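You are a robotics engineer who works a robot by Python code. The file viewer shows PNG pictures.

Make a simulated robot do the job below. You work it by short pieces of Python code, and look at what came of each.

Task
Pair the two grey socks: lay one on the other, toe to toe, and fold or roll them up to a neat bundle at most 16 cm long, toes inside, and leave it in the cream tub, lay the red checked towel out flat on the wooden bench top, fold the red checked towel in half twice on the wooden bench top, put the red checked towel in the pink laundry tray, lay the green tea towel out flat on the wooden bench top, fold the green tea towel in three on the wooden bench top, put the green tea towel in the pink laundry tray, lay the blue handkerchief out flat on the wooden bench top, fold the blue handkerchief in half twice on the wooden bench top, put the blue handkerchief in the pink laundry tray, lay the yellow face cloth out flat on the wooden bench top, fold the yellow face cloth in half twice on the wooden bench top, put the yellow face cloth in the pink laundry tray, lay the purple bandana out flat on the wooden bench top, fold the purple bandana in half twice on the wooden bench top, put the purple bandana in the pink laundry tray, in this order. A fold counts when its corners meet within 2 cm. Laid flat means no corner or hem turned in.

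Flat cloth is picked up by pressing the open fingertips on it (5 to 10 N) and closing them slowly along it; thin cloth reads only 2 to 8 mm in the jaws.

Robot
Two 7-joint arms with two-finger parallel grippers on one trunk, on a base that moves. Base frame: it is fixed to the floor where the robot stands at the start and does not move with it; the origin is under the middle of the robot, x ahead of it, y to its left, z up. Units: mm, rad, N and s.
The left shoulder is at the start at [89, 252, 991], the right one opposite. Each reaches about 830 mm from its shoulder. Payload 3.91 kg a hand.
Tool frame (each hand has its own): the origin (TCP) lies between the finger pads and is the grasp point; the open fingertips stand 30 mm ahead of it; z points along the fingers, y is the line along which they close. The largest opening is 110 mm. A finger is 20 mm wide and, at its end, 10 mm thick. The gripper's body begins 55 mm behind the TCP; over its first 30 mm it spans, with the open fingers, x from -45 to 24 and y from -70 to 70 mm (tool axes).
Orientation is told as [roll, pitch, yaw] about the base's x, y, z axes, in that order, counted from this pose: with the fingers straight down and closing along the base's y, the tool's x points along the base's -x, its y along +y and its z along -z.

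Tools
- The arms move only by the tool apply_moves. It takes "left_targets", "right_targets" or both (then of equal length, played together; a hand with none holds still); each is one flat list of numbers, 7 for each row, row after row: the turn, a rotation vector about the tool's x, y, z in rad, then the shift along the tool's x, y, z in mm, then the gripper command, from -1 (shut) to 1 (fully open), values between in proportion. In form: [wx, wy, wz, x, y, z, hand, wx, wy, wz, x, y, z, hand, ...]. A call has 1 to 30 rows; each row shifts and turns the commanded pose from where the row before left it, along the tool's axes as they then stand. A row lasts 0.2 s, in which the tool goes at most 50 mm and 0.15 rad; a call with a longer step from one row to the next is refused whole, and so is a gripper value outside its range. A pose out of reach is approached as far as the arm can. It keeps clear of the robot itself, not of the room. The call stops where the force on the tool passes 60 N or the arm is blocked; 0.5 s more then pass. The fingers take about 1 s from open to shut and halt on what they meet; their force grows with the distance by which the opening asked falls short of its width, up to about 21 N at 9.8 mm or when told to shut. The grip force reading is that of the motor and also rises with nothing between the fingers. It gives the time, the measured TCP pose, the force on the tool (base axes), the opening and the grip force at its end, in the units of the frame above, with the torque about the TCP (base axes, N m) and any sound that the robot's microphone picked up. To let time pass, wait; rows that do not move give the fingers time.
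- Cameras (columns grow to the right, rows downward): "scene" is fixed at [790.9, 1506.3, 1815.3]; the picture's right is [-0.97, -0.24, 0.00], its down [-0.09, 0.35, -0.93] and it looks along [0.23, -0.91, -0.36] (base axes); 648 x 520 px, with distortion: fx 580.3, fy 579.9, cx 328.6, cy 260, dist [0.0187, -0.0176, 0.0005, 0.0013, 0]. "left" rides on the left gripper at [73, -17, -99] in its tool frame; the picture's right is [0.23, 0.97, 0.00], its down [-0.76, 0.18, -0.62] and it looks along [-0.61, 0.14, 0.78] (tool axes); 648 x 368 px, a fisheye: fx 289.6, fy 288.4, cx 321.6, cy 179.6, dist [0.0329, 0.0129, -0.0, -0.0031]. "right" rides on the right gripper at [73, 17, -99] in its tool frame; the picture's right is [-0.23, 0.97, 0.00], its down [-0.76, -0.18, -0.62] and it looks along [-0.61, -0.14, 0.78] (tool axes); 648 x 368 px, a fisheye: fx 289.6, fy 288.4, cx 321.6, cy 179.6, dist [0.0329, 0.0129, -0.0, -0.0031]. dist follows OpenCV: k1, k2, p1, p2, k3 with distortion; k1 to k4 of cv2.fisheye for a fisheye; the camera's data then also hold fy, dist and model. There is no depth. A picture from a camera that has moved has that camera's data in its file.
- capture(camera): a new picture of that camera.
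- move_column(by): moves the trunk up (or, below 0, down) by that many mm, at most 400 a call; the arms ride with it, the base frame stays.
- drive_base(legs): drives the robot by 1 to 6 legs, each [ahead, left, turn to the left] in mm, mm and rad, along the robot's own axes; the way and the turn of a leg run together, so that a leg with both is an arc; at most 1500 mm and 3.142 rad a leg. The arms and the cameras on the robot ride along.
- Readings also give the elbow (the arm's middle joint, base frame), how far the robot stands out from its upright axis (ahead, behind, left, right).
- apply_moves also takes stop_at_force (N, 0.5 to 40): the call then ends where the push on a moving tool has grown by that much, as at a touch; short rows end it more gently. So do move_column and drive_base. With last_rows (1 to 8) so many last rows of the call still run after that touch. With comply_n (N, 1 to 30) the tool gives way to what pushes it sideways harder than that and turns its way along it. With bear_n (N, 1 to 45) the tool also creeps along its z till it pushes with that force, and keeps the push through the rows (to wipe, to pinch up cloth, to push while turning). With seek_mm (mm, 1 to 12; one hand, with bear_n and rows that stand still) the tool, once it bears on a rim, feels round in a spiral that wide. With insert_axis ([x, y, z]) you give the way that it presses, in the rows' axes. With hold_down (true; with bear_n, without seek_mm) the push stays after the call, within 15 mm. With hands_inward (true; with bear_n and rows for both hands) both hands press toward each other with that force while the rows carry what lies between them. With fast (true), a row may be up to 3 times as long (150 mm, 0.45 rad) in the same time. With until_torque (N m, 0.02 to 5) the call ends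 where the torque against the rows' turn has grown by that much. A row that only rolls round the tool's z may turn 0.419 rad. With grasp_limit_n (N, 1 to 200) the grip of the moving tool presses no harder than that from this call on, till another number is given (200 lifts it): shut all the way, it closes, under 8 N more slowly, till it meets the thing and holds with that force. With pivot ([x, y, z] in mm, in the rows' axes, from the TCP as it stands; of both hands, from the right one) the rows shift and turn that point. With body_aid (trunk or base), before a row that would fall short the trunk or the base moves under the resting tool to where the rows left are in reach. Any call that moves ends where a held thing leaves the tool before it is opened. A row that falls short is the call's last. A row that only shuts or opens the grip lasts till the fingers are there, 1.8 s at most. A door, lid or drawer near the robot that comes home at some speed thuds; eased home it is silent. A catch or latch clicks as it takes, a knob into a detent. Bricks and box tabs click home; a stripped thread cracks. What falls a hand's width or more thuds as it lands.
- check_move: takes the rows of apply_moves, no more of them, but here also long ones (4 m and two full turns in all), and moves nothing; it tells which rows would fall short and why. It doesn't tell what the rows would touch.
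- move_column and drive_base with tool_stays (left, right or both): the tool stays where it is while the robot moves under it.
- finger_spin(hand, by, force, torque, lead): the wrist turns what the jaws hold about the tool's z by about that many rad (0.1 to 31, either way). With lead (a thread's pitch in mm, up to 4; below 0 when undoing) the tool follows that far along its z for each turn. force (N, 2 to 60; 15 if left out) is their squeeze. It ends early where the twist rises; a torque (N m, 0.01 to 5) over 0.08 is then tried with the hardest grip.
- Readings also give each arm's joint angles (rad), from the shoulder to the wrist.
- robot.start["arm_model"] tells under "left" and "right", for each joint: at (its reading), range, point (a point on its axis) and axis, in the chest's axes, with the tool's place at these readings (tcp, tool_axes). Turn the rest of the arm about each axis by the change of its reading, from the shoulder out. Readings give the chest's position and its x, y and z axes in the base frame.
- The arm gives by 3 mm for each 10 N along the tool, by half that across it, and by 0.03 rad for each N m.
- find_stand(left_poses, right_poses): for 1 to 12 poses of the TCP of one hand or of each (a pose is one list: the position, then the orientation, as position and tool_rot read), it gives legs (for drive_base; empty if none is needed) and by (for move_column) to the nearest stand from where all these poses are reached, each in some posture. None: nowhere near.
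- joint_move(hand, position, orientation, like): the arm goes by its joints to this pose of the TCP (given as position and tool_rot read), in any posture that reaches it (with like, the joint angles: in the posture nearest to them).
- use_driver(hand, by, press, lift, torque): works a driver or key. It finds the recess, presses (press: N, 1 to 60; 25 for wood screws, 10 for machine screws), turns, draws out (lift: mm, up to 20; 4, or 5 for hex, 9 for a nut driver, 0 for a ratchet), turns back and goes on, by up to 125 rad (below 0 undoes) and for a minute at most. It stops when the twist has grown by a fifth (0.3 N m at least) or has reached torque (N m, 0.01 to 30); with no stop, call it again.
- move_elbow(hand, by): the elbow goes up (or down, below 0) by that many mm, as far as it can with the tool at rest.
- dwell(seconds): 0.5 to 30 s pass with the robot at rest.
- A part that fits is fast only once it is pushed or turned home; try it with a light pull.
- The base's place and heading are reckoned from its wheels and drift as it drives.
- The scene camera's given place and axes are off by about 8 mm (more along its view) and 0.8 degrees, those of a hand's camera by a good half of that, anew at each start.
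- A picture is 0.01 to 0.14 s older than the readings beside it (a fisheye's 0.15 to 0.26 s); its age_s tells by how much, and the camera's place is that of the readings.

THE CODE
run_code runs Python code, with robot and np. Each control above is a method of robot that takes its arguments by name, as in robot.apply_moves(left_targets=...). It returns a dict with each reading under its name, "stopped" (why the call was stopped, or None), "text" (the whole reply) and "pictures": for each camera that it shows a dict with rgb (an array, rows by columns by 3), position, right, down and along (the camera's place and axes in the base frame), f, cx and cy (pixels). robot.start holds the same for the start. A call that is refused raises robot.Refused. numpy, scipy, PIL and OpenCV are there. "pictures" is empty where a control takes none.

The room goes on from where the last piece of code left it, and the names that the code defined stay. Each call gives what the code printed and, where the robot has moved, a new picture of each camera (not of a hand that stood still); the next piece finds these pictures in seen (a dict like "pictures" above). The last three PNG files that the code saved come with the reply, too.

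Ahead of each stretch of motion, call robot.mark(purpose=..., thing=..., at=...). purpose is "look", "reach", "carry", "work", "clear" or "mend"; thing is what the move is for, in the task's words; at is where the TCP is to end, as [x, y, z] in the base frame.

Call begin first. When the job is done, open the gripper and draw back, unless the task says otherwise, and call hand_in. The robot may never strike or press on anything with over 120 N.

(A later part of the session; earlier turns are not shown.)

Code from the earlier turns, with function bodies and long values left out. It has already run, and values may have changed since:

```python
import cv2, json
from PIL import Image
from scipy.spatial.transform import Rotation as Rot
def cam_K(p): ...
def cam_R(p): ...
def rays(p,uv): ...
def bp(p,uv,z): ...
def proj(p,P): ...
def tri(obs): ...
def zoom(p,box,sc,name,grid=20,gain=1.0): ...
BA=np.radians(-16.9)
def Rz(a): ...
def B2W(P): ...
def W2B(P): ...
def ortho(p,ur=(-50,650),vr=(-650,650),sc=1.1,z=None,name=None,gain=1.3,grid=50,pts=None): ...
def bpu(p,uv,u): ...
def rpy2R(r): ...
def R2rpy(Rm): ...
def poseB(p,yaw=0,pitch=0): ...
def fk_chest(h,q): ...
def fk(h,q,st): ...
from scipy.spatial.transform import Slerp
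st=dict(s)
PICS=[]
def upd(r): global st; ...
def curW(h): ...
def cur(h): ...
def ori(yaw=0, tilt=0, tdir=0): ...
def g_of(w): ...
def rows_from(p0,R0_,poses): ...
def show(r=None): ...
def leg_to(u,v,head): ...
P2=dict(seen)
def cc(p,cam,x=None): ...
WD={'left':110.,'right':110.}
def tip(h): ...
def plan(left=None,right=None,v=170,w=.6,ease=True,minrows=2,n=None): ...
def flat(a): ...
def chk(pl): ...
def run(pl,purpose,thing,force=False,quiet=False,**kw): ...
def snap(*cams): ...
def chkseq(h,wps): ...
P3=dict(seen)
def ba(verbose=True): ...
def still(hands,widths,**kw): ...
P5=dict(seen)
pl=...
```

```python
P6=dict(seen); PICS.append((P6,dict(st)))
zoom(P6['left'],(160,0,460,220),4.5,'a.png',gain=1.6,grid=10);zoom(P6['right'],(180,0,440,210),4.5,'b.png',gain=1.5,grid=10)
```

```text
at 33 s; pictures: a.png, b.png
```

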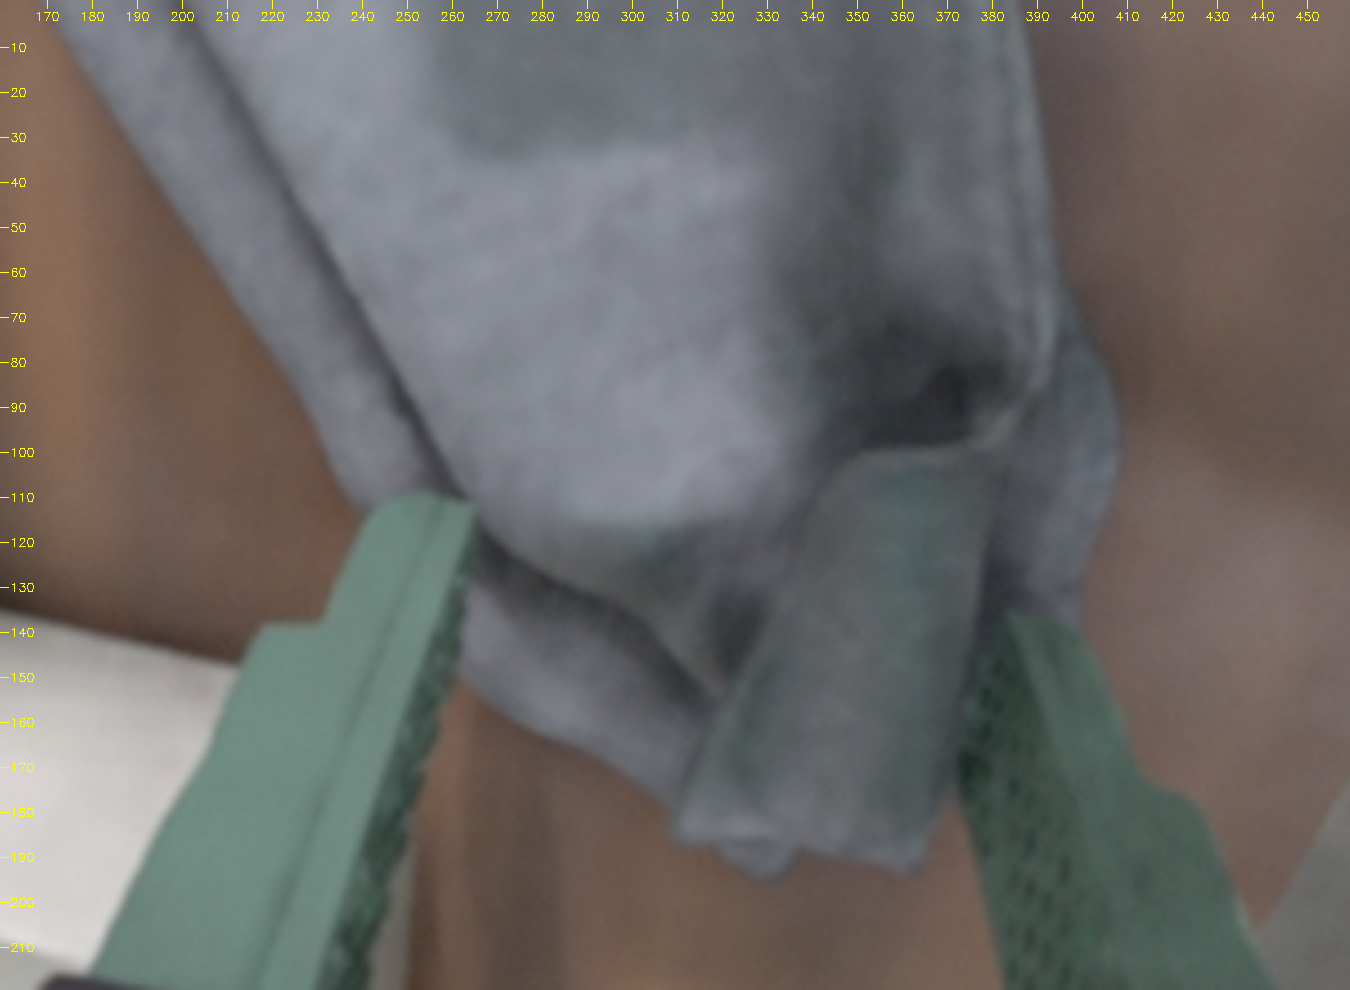

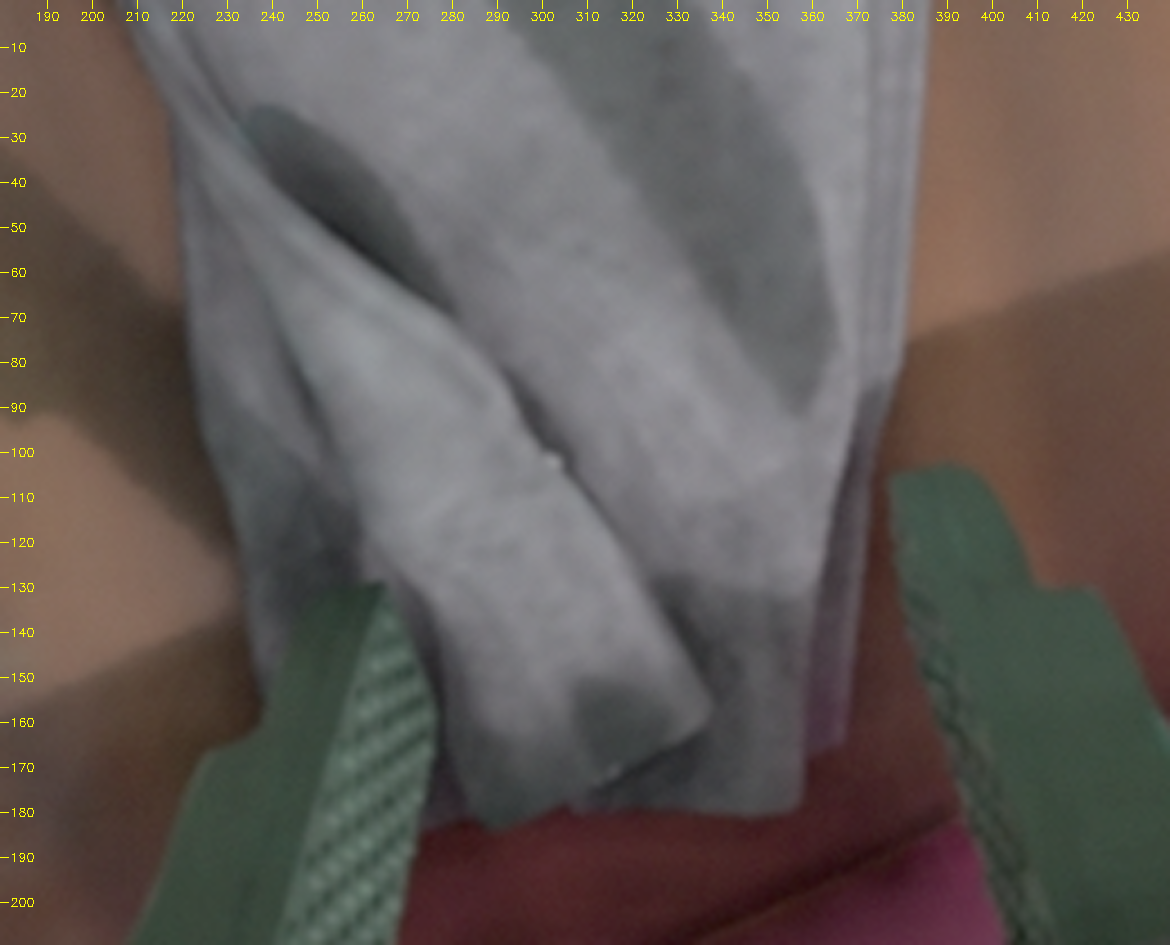

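```python
pl=plan(left=[((62,319,821),ori(90,-2)),((30,319,822),ori(90,-10)),((45,319,880),ori(90,-8))],right=[((135,21,820),ori(-90,10)),((95,21,820),ori(-90,0)),((95,25,885),ori(-90,0))],v=80)
r=run(pl,'clear','grey socks')
```

```text
rows 11
t 35.9 stopped: None
left: tcp[ 49.8 320.8 908.8] tip[ 45.6 321.  879.1] z[-0.14  0.01 -0.99] y[-0.99  0.    0.14] w=54.9 gf=0.1 F=[0.1, 0.4, 0.3] q=[ 2.64  0.82 -1.64  2.37 -1.04  1.55 -0.05] el=[  38.  624. 1093.]
right: tcp[ 94.   24.2 915.8] tip[ 94.2  24.2 885.8] z[ 0.01  0.   -1.  ] y[ 1. -0.  0.] w=54.4 gf=0.1 F=[0.6, 0.0, 0.8] q=[ 2.65  0.66 -1.64  2.26 -1.17  1.51  0.01] el=[  70. -282. 1113.]
at 36 s; pictures: scene, right, left
```

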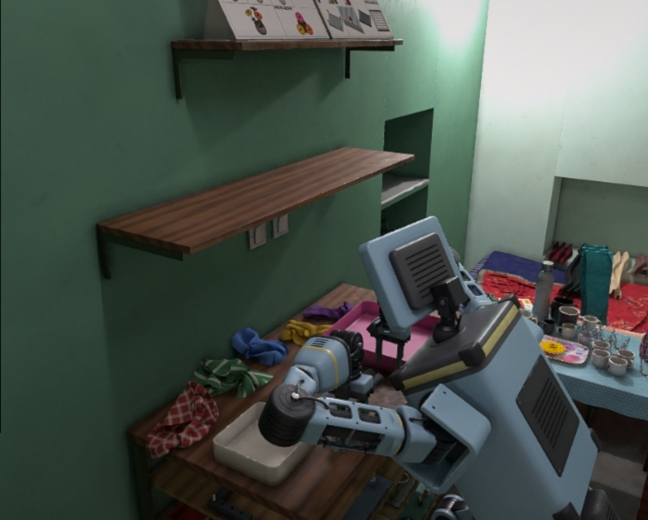

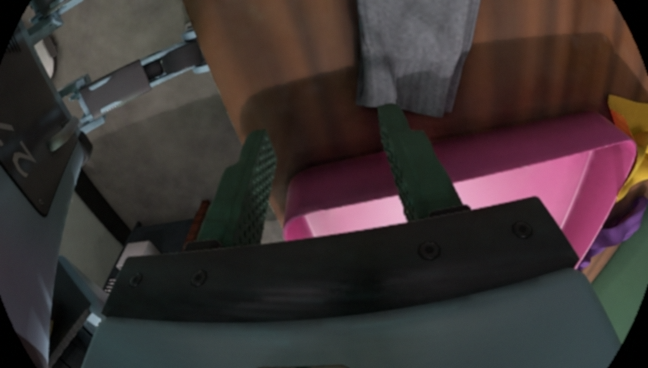

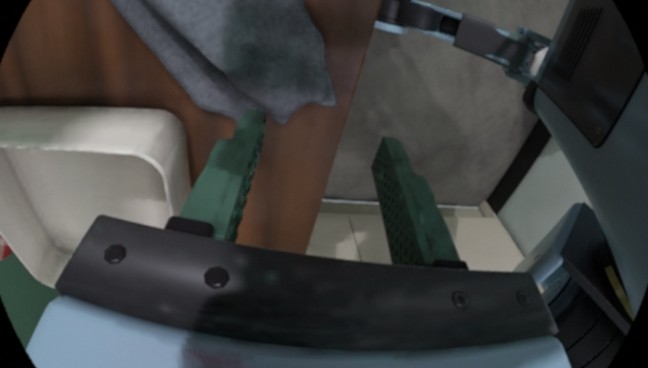

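```python
ZPRI=[800.5,1.0]; ZT=ba(False); print(ZT)
P7=dict(seen); PICS.append((P7,dict(st)))
a=ortho(cc(P7['left'],'left'),ur=(-20,280),vr=(190,420),sc=3,z=ZT+6,gain=1.5);b=ortho(cc(P7['right'],'right'),ur=(-20,280),vr=(-70,160),sc=3,z=ZT+6,gain=1.4)
Image.fromarray(np.hstack([a,b])).save('a.png')
ortho(cc(P2['left'],'left'),ur=(0,450),vr=(-80,420),sc=2.4,z=ZT+3,name='b.png');
```

```text
800.7776449872952
at 36 s; pictures: a.png, b.png
```

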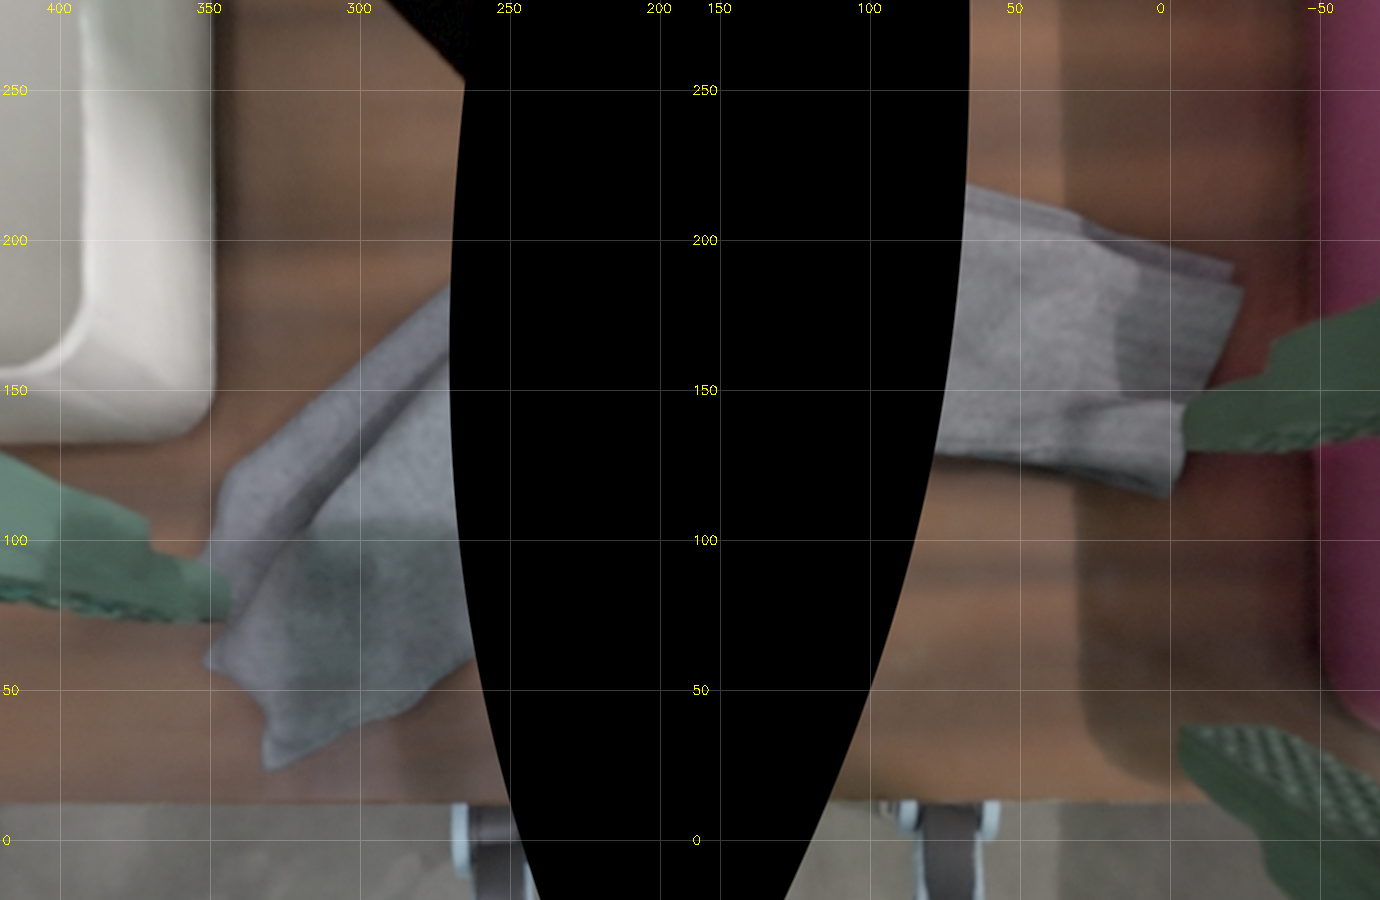

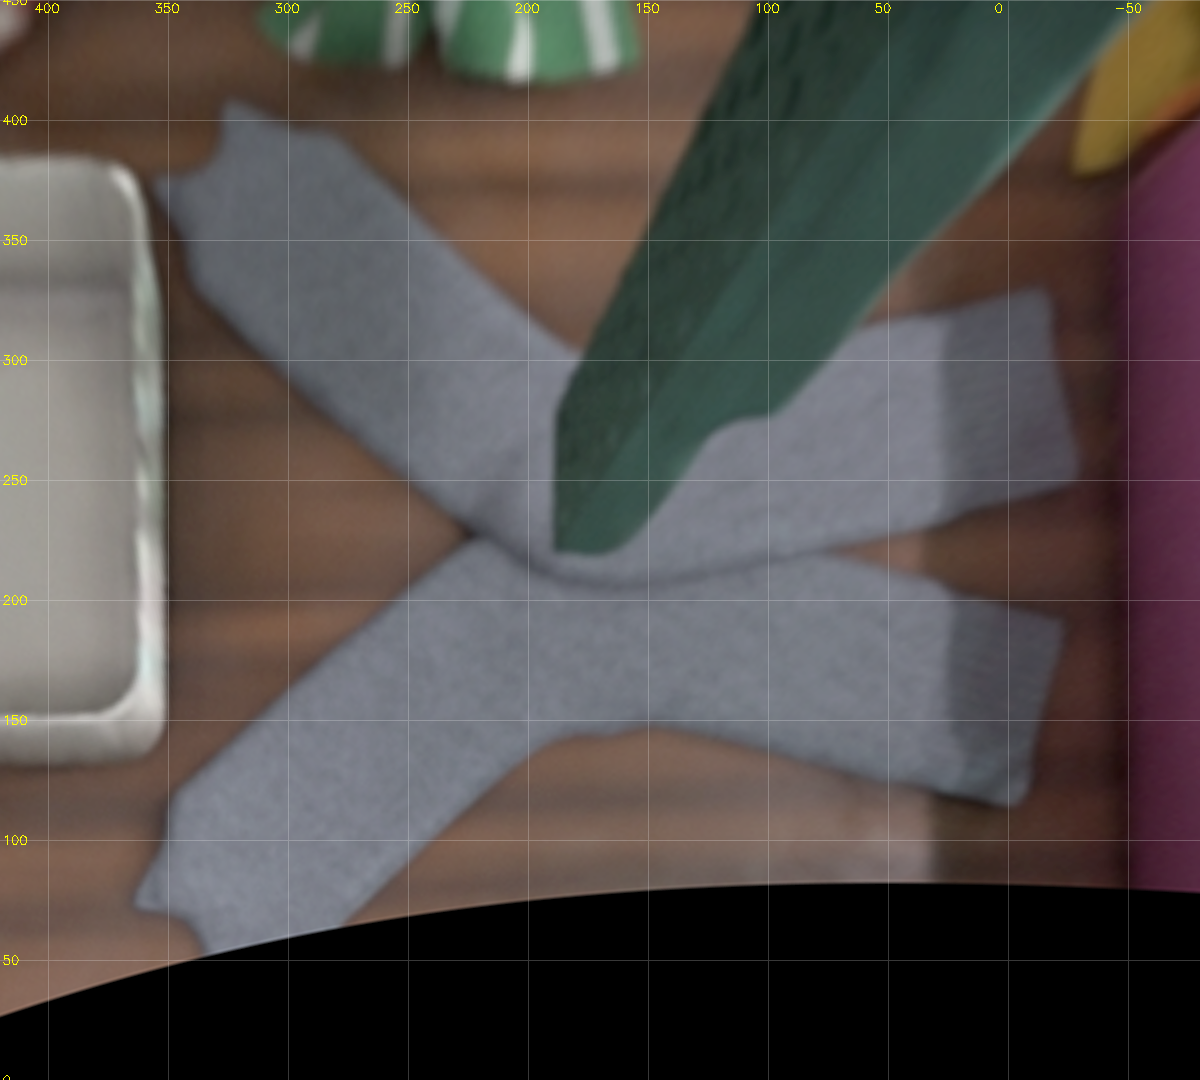

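```python
CT={}
for h in('left','right'):
    pic,s_=PICS[1][0][h],PICS[1][1]; p=np.array(s_[h+'_position']);Rm=rpy2R(s_[h+'_tool_rot'])
    CT[h]=((np.array(pic['position'])-p)@Rm,cam_R(pic)@Rm,pic)
def vcam(h,tp,RB):
    Rm=Rz(BA)@RB;p=B2W(tp)-30*Rm[:,2];o,A,pic=CT[h]
    q={k:v for k,v in pic.items() if k!='rgb'};q['position']=p+Rm@o;q['right'],q['down'],q['along']=A@Rm.T
    return cc(q,h)
BODY={'left':[(98,212),(200,235),(330,254),(440,264),(532,270),(562,335),(648,368),(0,368),(53,288)],'right':[(123,255),(250,243),(400,220),(541,194),(580,260),(648,368),(0,368),(98,315)]}
_M={}
def hmask(h,w):
    k=(h,int(round(w/2)))
    if k in _M: return _M[k]
    m=np.zeros((368,648),np.uint8);cv2.fillPoly(m,[np.array(BODY[h],np.int32)],1)
    RB=ori();c=vcam(h,np.array([0,0,1000.]),RB)
    for sg in(-1,1):
        pts=[(x,sg*(w/2+y),z) for x,y,z in[(11,1,31),(-11,1,31),(11,14,29),(-11,14,29),(12,21,4),(-12,21,4),(13,1,-50),(-13,1,-50),(14,24,-50),(-14,24,-50)]]
        uv=proj(c,B2W(np.array([0,0,1030.])+np.array(pts)@RB.T));cv2.fillConvexPoly(m,cv2.convexHull(uv.astype(np.int32)),1)
    yy,xx=np.mgrid[:368,:648];m[np.hypot(xx-321.6,yy-179.6)>335]=1
    _M[k]=m;return m
def vis(h,tp,RB,w,pts):
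    uv=proj(vcam(h,np.array(tp,float),RB),B2W(pts));m=hmask(h,w)
    ok=(uv[:,0]>3)&(uv[:,0]<644)&(uv[:,1]>3)&(uv[:,1]<364);o=ok.copy()
    o[ok]=m[uv[ok,1].astype(int),uv[ok,0].astype(int)]==0
    return o
def region(u0,u1,v0,v1,z=None,n=9): return np.array([(u,v,ZT if z is None else z) for u in np.linspace(u0,u1,n) for v in np.linspace(v0,v1,n)])
im=P2['left']['rgb'].copy();im[hmask('left',110)>0]//=2;im2=P3['right']['rgb'].copy();im2[hmask('right',40)>0]//=2
Image.fromarray(np.vstack([im,im2])).save('a.png')
reg=region(100,230,-20,260);out=[]
for u in(60,120,180):
  for v in(-220,-170):
    for z in(960,1020):
      for yaw in(-30,0,30,60):
        for t,td in((0,0),(20,90),(20,45),(35,90),(35,45)):
          out.append((vis('right',(u,v,z),ori(yaw,t,td),55,reg).mean(),u,v,z,yaw,t,td))
out.sort(reverse=True);print(np.round(out[:25],2))
```

```text
[[ 1.00e+00  1.80e+02 -1.70e+02  9.60e+02  6.00e+01  3.50e+01  4.50e+01]
 [ 1.00e+00  1.80e+02 -2.20e+02  1.02e+03  6.00e+01  3.50e+01  4.50e+01]
 [ 1.00e+00  1.80e+02 -2.20e+02  1.02e+03  3.00e+01  2.00e+01  9.00e+01]
 [ 1.00e+00  1.80e+02 -2.20e+02  1.02e+03  3.00e+01  0.00e+00  0.00e+00]
 [ 1.00e+00  1.80e+02 -2.20e+02  9.60e+02  6.00e+01  3.50e+01  4.50e+01]
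 [ 1.00e+00  1.80e+02 -2.20e+02  9.60e+02  3.00e+01  0.00e+00  0.00e+00]
 [ 1.00e+00  1.20e+02 -1.70e+02  1.02e+03  3.00e+01  2.00e+01  4.50e+01]
 [ 1.00e+00  1.20e+02 -2.20e+02  1.02e+03  3.00e+01  2.00e+01  4.50e+01]
 [ 1.00e+00  6.00e+01 -2.20e+02  1.02e+03  3.00e+01  3.50e+01  4.50e+01]
 [ 1.00e+00  6.00e+01 -2.20e+02  1.02e+03  0.00e+00  0.00e+00  0.00e+00]
 [ 1.00e+00  6.00e+01 -2.20e+02  9.60e+02  3.00e+01  3.50e+01  4.50e+01]
 [ 9.90e-01  1.80e+02 -1.70e+02  1.02e+03  3.00e+01  2.00e+01  9.00e+01]
 [ 9.90e-01  1.80e+02 -1.70e+02  1.02e+03  3.00e+01  0.00e+00  0.00e+00]
 [ 9.90e-01  1.80e+02 -1.70e+02  9.60e+02  3.00e+01  0.00e+00  0.00e+00]
 [ 9.90e-01  1.80e+02 -2.20e+02  9.60e+02  3.00e+01  3.50e+01  9.00e+01]
 [ 9.90e-01  1.80e+02 -2.20e+02  9.60e+02  3.00e+01  2.00e+01  9.00e+01]
 [ 9.90e-01  1.80e+02 -2.20e+02  9.60e+02  3.00e+01  2.00e+01  4.50e+01]
 [ 9.90e-01  1.20e+02 -2.20e+02  9.60e+02  3.00e+01  3.50e+01  4.50e+01]
 [ 9.90e-01  6.00e+01 -1.70e+02  1.02e+03  6.00e+01  3.50e+01  9.00e+01]
 [ 9.90e-01  6.00e+01 -1.70e+02  1.02e+03  3.00e+01  3.50e+01  4.50e+01]
 [ 9.90e-01  6.00e+01 -1.70e+02  1.02e+03  0.00e+00  0.00e+00  0.00e+00]
 [ 9.90e-01  6.00e+01 -1.70e+02  9.60e+02  3.00e+01  3.50e+01  4.50e+01]
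 [ 9.90e-01  6.00e+01 -1.70e+02  9.60e+02  0.00e+00  2.00e+01  4.50e+01]
 [ 9.80e-01  6.00e+01 -1.70e+02  9.60e+02  0.00e+00  0.00e+00  0.00e+00]
 [ 9.80e-01  6.00e+01 -2.20e+02  9.60e+02  0.00e+00  2.00e+01  9.00e+01]]
at 36 s; pictures: a.png
```

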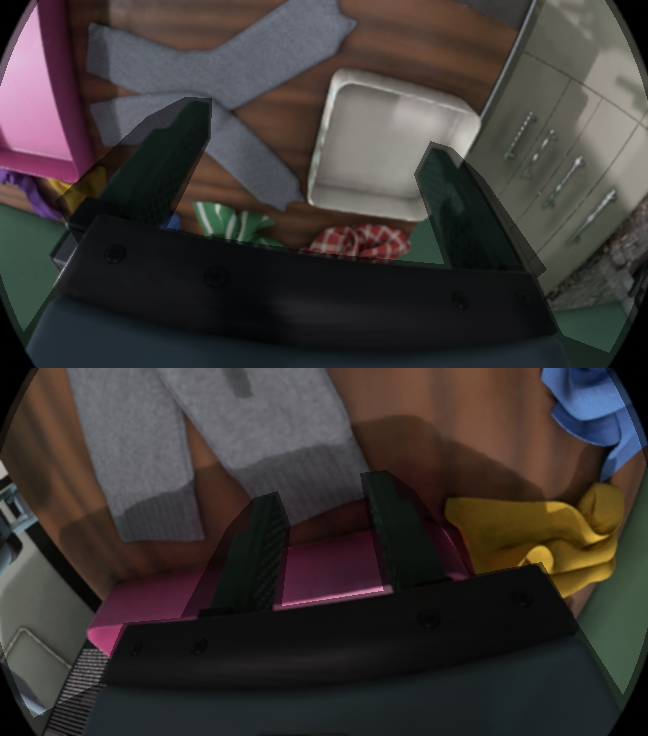

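```python
pl=plan(left=[((75,318,885),ori(55,0),55),((87,320,840),ori(19,3,-71),55)],right=[((105,-70,975),ori(-45),55),((100,-190,1000),ori(10,5,45),55)],v=190,w=.7)
r=run(pl,'reach','grey socks')
P8=snap('left','right')
a=ortho(cc(P8['left'],'left'),ur=(-20,280),vr=(190,420),sc=3,z=ZT+6,gain=1.5,pts=[(78,346),(96,294)]);Image.fromarray(a).save('a.png')
ortho(cc(P8['right'],'right'),ur=(0,300),vr=(-80,420),sc=2.6,z=ZT+5,name='b.png');
```

```text
rows 15
t 39.4 stopped: None
left: tcp[ 87.  321.2 870.6] tip[ 87.4 319.7 840.6] z[ 0.01 -0.05 -1.  ] y[-0.32  0.95 -0.05] w=54.9 gf=0.0 F=[-0.6, -0.1, 0.9] q=[ 2.43  0.87 -1.56  2.4  -1.35  1.54 -1.28] el=[  39.  637. 1050.]
right: tcp[  97.4 -190.8 1029.7] tip[  99.2 -188.9  999.8] z[ 0.06  0.06 -1.  ] y[-0.18  0.98  0.05] w=54.4 gf=0.1 F=[0.0, -0.4, 0.3] q=[ 2.63  1.26 -1.26  2.11 -1.06  2.   -2.31] el=[ -74. -413. 1055.]
at 39 s; pictures: scene, right, left, a.png, b.png
```

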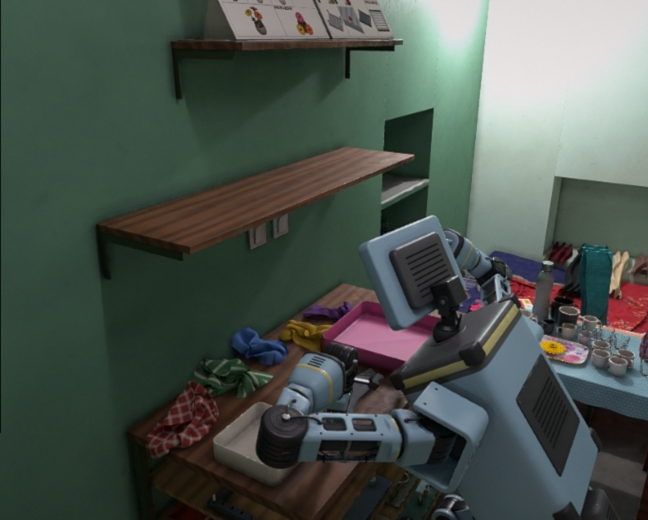

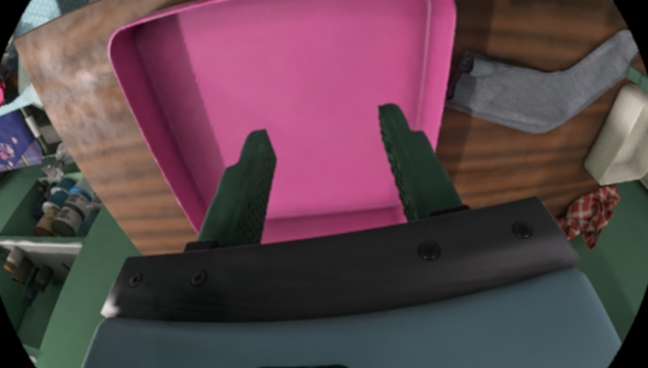

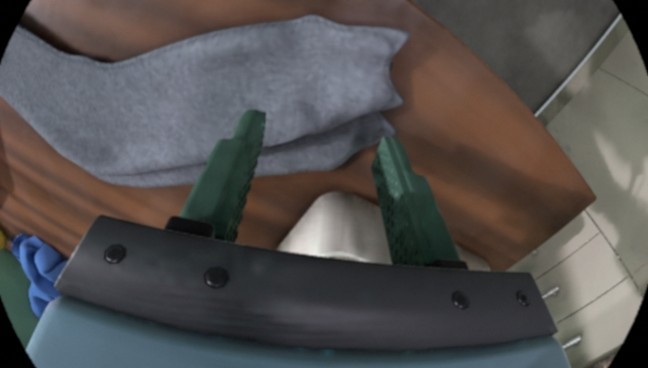

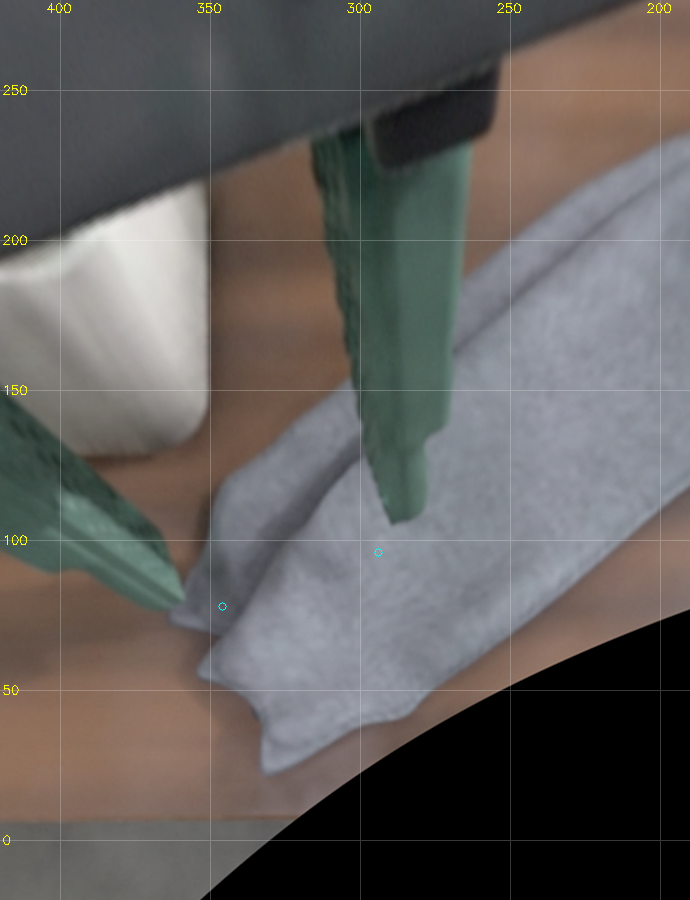

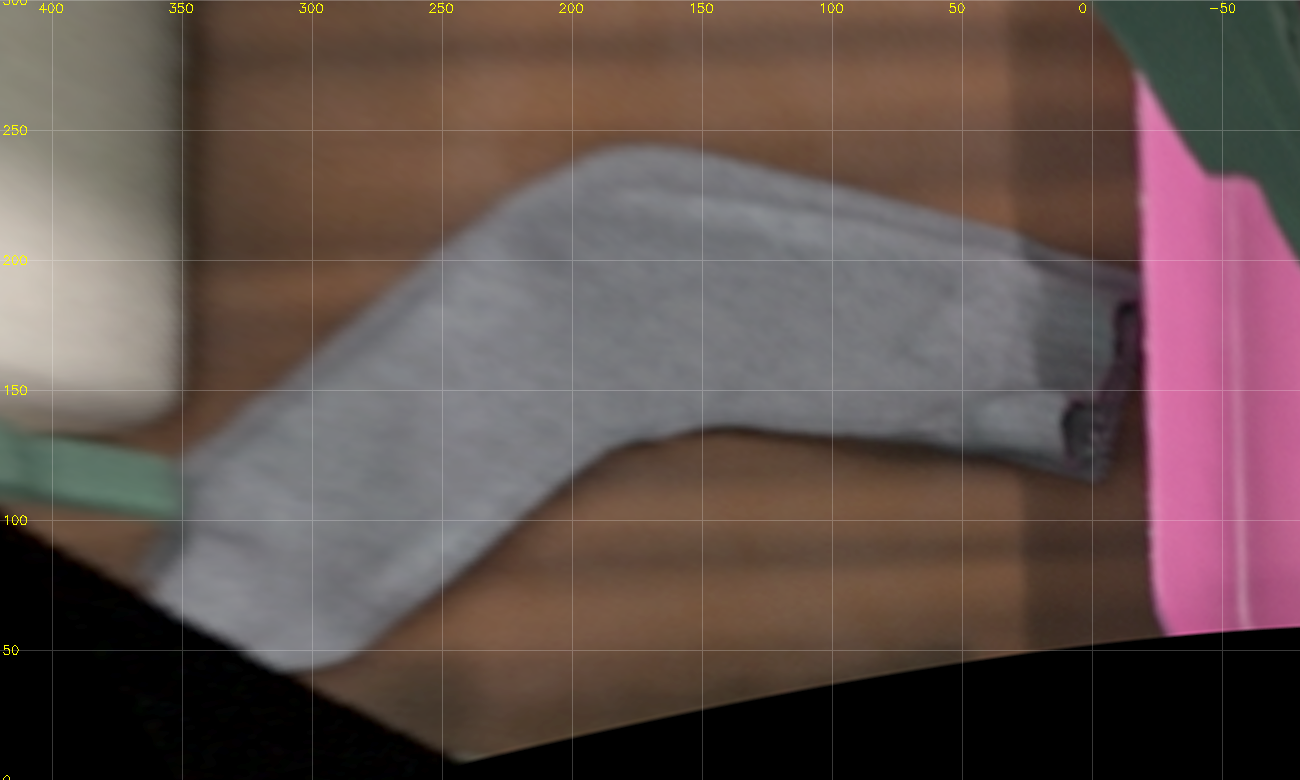

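```python
def pinch(shifts,thing,bear=7,step=7.5,pre=4,purpose='work',**kw):
    """shifts: hand -> sideways travel (bench frame) of the tool while the jaws shut"""
    a={};n=int(np.ceil(max(WD[h] for h in shifts)/step))
    for h,sv in shifts.items():
        Rm=cur(h)[1];w0=WD[h];d=Rm.T@np.array(sv,float)/n
        rows=[[0]*6+[g_of(w0)]]*pre+[[0,0,0,*d,g_of(w0*(1-(i+1)/n))] for i in range(n)]+[[0]*6+[-1]]
        a[h+'_targets']=flat(rows);WD[h]=0.
    h=next(iter(shifts));robot.mark(purpose=purpose,thing=thing,at=flat(B2W(cur(h)[0]+np.array(shifts[h]))))
    r=upd(robot.apply_moves(**a,bear_n=bear,**kw))
    extra=[l for l in r['text'].split('\n') if not any(l.startswith(x) for x in('time_s','left_','right_','trunk','robot x','stands','chest','left joints','right joints'))]
    if extra: print(extra)
    show();return r
r=run(plan(left=[((87,320,808),)],v=80),'reach','grey socks')
r=pinch({'left':(8,-24,0)},'grey socks')
P9=snap('left','right')
zoom(P9['left'],(160,0,460,220),4.5,'a.png',gain=1.4,grid=10)
```

```text
rows 4
t 40.6 stopped: None
left: tcp[ 87.1 321.  837.6] tip[ 87.4 319.5 807.6] z[ 0.01 -0.05 -1.  ] y[-0.32  0.94 -0.05] w=54.9 gf=0.0 F=[0.2, -0.5, 0.6] q=[ 2.36  0.87 -1.61  2.41 -1.45  1.5  -1.27] el=[  45.  636. 1029.]
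right: tcp[  97.5 -190.5 1029.3] tip[  99.3 -188.6  999.4] z[ 0.06  0.06 -1.  ] y[-0.18  0.98  0.05] w=54.4 gf=0.2 F=[0.3, -0.1, 0.3] q=[ 2.62  1.26 -1.26  2.11 -1.06  2.   -2.31] el=[ -74. -413. 1055.]
t 43.4 stopped: None
left: tcp[ 96.  297.6 833.9] tip[ 96.6 296.  803.9] z[ 0.02 -0.05 -1.  ] y[-0.33  0.94 -0.05] w=6.4 gf=16.4 F=[-0.6, 2.3, 7.2] q=[ 2.34  0.78 -1.6   2.37 -1.47  1.5  -1.23] el=[  66.  617. 1027.]
right: tcp[  97.4 -190.6 1029.3] tip[  99.3 -188.7  999.4] z[ 0.06  0.06 -1.  ] y[-0.18  0.98  0.05] w=54.4 gf=0.1 F=[0.1, 0.2, -0.1] q=[ 2.62  1.26 -1.26  2.11 -1.06  2.   -2.31] el=[ -74. -413. 1055.]
at 43 s; pictures: scene, left, a.png
```

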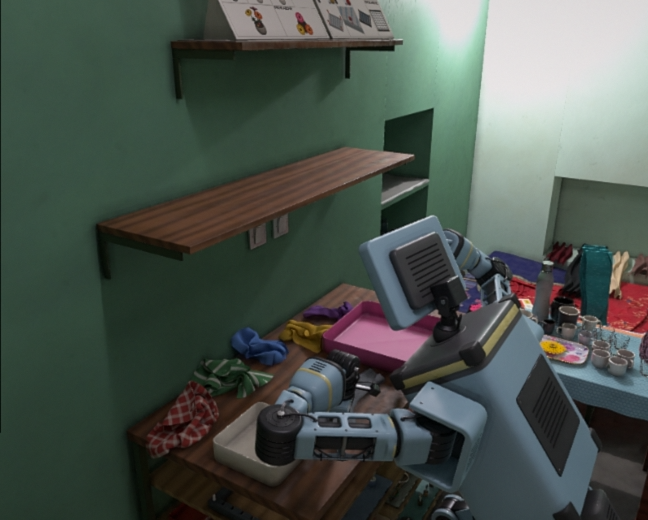

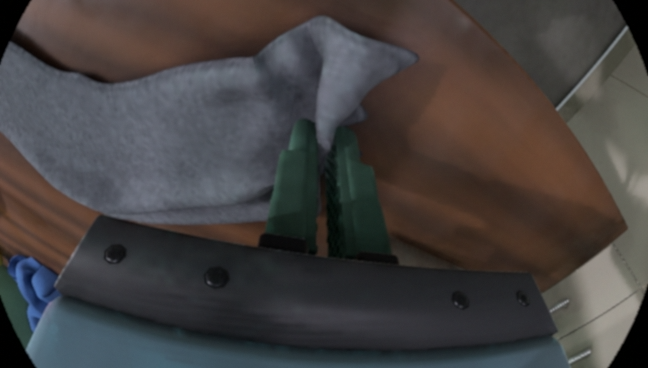

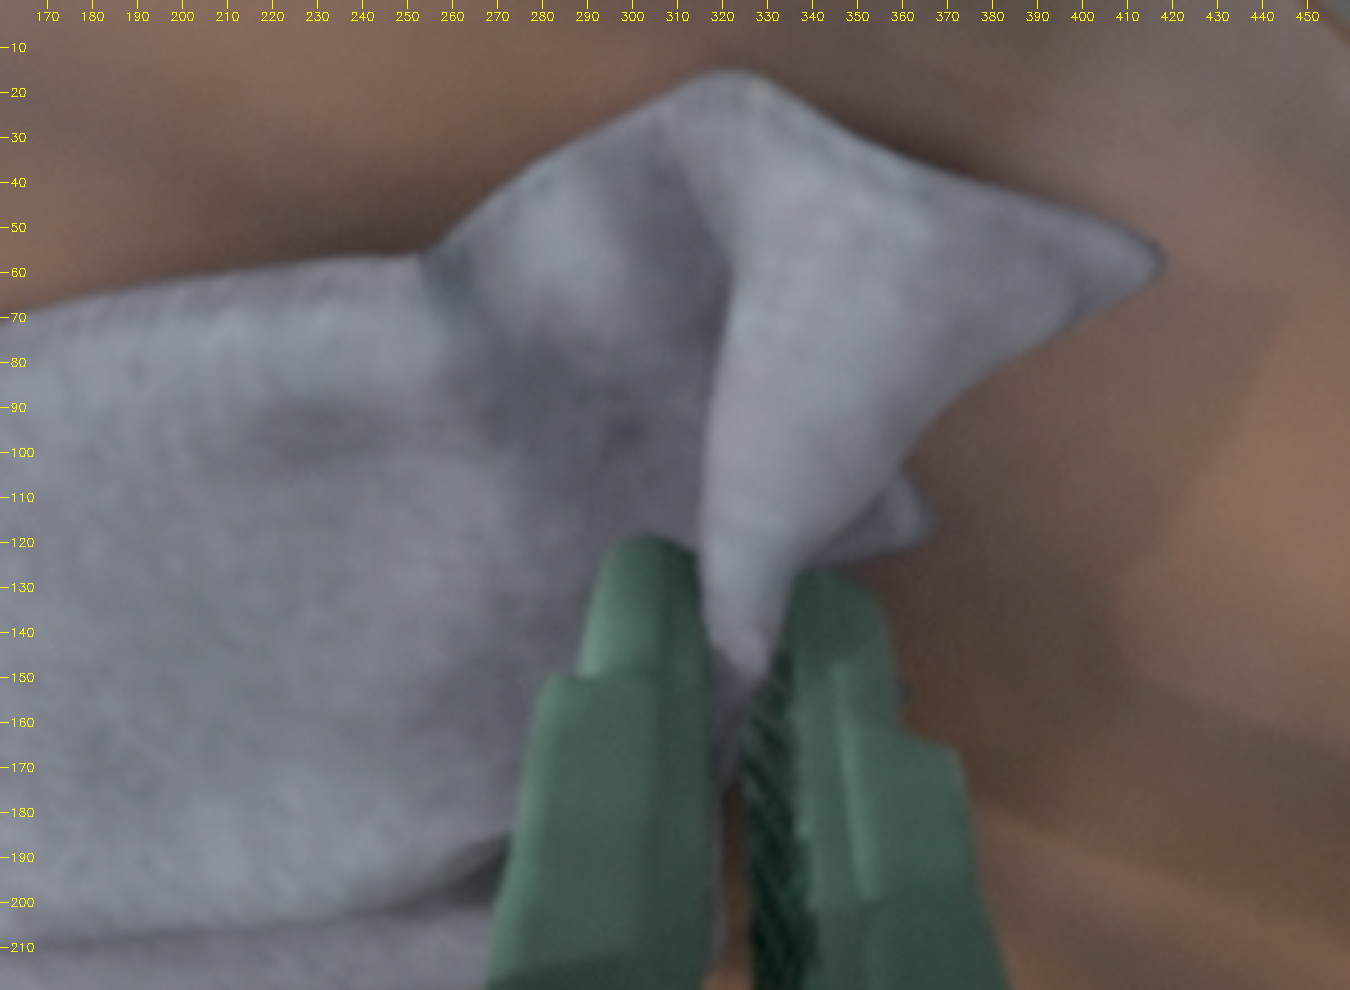

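```python
def arc(p0,p1,hgt,R0_,R1_,n=6,w=0):
    p0=np.array(p0,float);p1=np.array(p1,float);sl=Slerp([0,1],Rot.from_matrix(np.array([R0_,R1_])));o=[]
    for i in range(1,n+1):
        th=np.pi*i/n;a=(1-np.cos(th))/2;p=p0+(p1-p0)*a;p[2]+=hgt*np.sin(th);o.append((p,sl(a).as_matrix(),w))
    return o
pl=plan(left=arc(tip('left'),(172,86,822),82,cur('left')[1],ori(19,22,109)),v=110)
r=run(pl,'work','grey socks')
P10=snap('left','right')
zoom(P10['right'],(430,20,648,190),6,'a.png',gain=1.4,grid=10)
```

```text
rows 16
t 47.7 stopped: None
left: tcp[174.4  73.9 847.8] tip[170.7  84.6 820. ] z[-0.12  0.36 -0.93] y[-0.3   0.88  0.38] w=6.3 gf=15.6 F=[0.2, -0.5, 0.4] q=[ 2.35 -0.2  -1.64  1.25 -1.33  1.9  -1.36] el=[ 127.  307. 1033.]
right: tcp[  97.5 -190.6 1029.4] tip[  99.4 -188.7  999.5] z[ 0.06  0.06 -1.  ] y[-0.18  0.98  0.05] w=54.4 gf=0.1 F=[-0.1, 0.3, -0.5] q=[ 2.62  1.25 -1.25  2.11 -1.06  2.01 -2.31] el=[ -73. -412. 1052.]
at 48 s; pictures: scene, left, a.png
```

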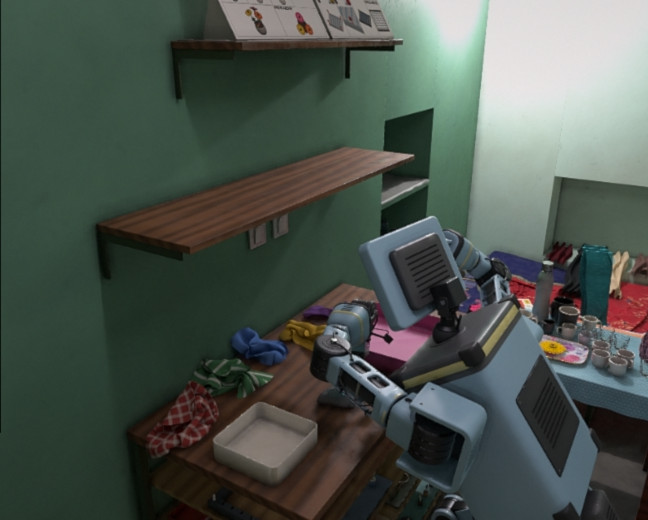

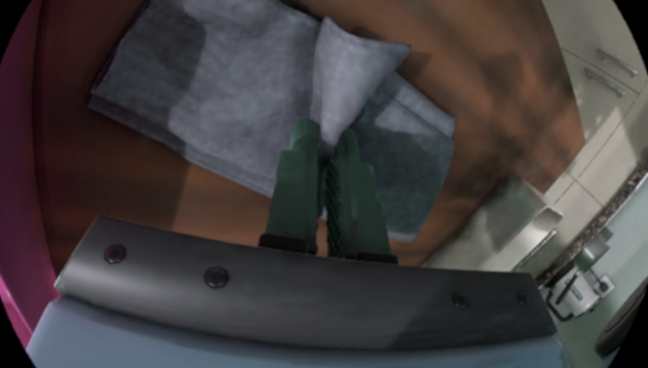

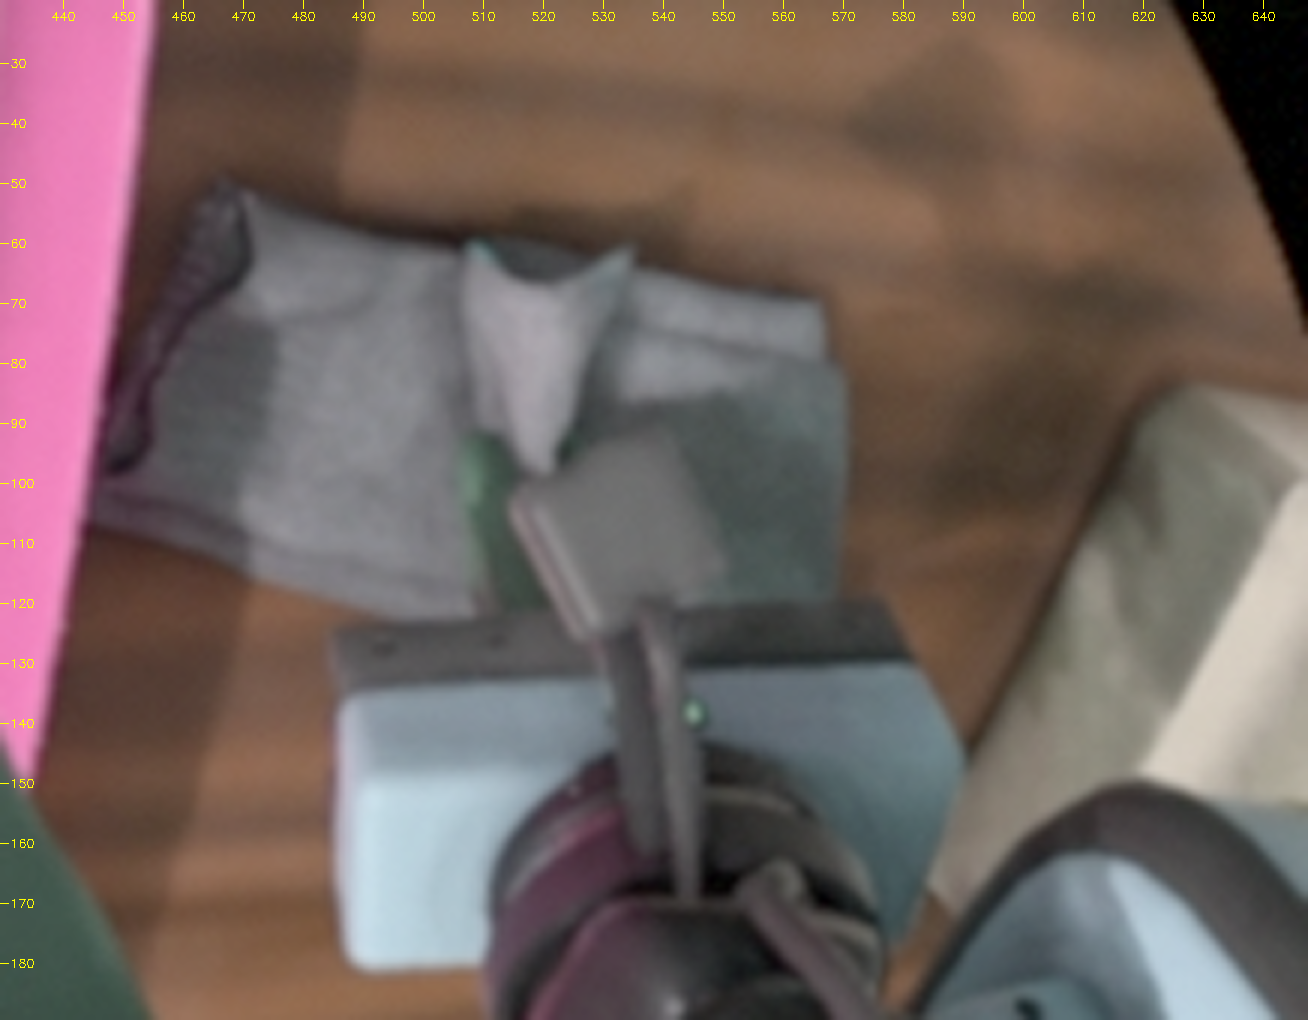

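```python
pl=plan(left=[((171,85,827),ori(19,20,109),50)],v=30,n=3,ease=False)
r=run(pl,'clear','grey socks',quiet=True)
pl=plan(left=[((178,58,822),ori(19,8,109)),((186,28,823),ori(19,0)),((186,40,880),ori(19,0)),((172,180,880),ori(19,0),60)],v=120)
r=run(pl,'clear','grey socks')
P11=snap('left','right')
ortho(cc(P11['left'],'left'),ur=(80,290),vr=(-60,280),sc=4,z=ZT+10,name='a.png');
zoom(P11['right'],(430,20,648,190),6,'b.png',gain=1.4,grid=10)
```

```text
rows 13
t 52.1 stopped: None
left: tcp[170.6 182.7 909.9] tip[170.6 182.6 879.9] z[ 0. -0. -1.] y[-0.32  0.95 -0.  ] w=59.7 gf=0.1 F=[0.4, 0.0, 0.2] q=[ 2.46  0.35 -1.52  1.85 -1.31  1.63 -1.3 ] el=[ 123.  485. 1077.]
right: tcp[  97.5 -190.6 1029.3] tip[  99.4 -188.7  999.4] z[ 0.06  0.06 -1.  ] y[-0.18  0.98  0.05] w=54.4 gf=0.0 F=[0.3, 0.5, -0.4] q=[ 2.62  1.26 -1.25  2.11 -1.06  2.   -2.31] el=[ -72. -409. 1052.]
at 52 s; pictures: scene, left, a.png, b.png
```

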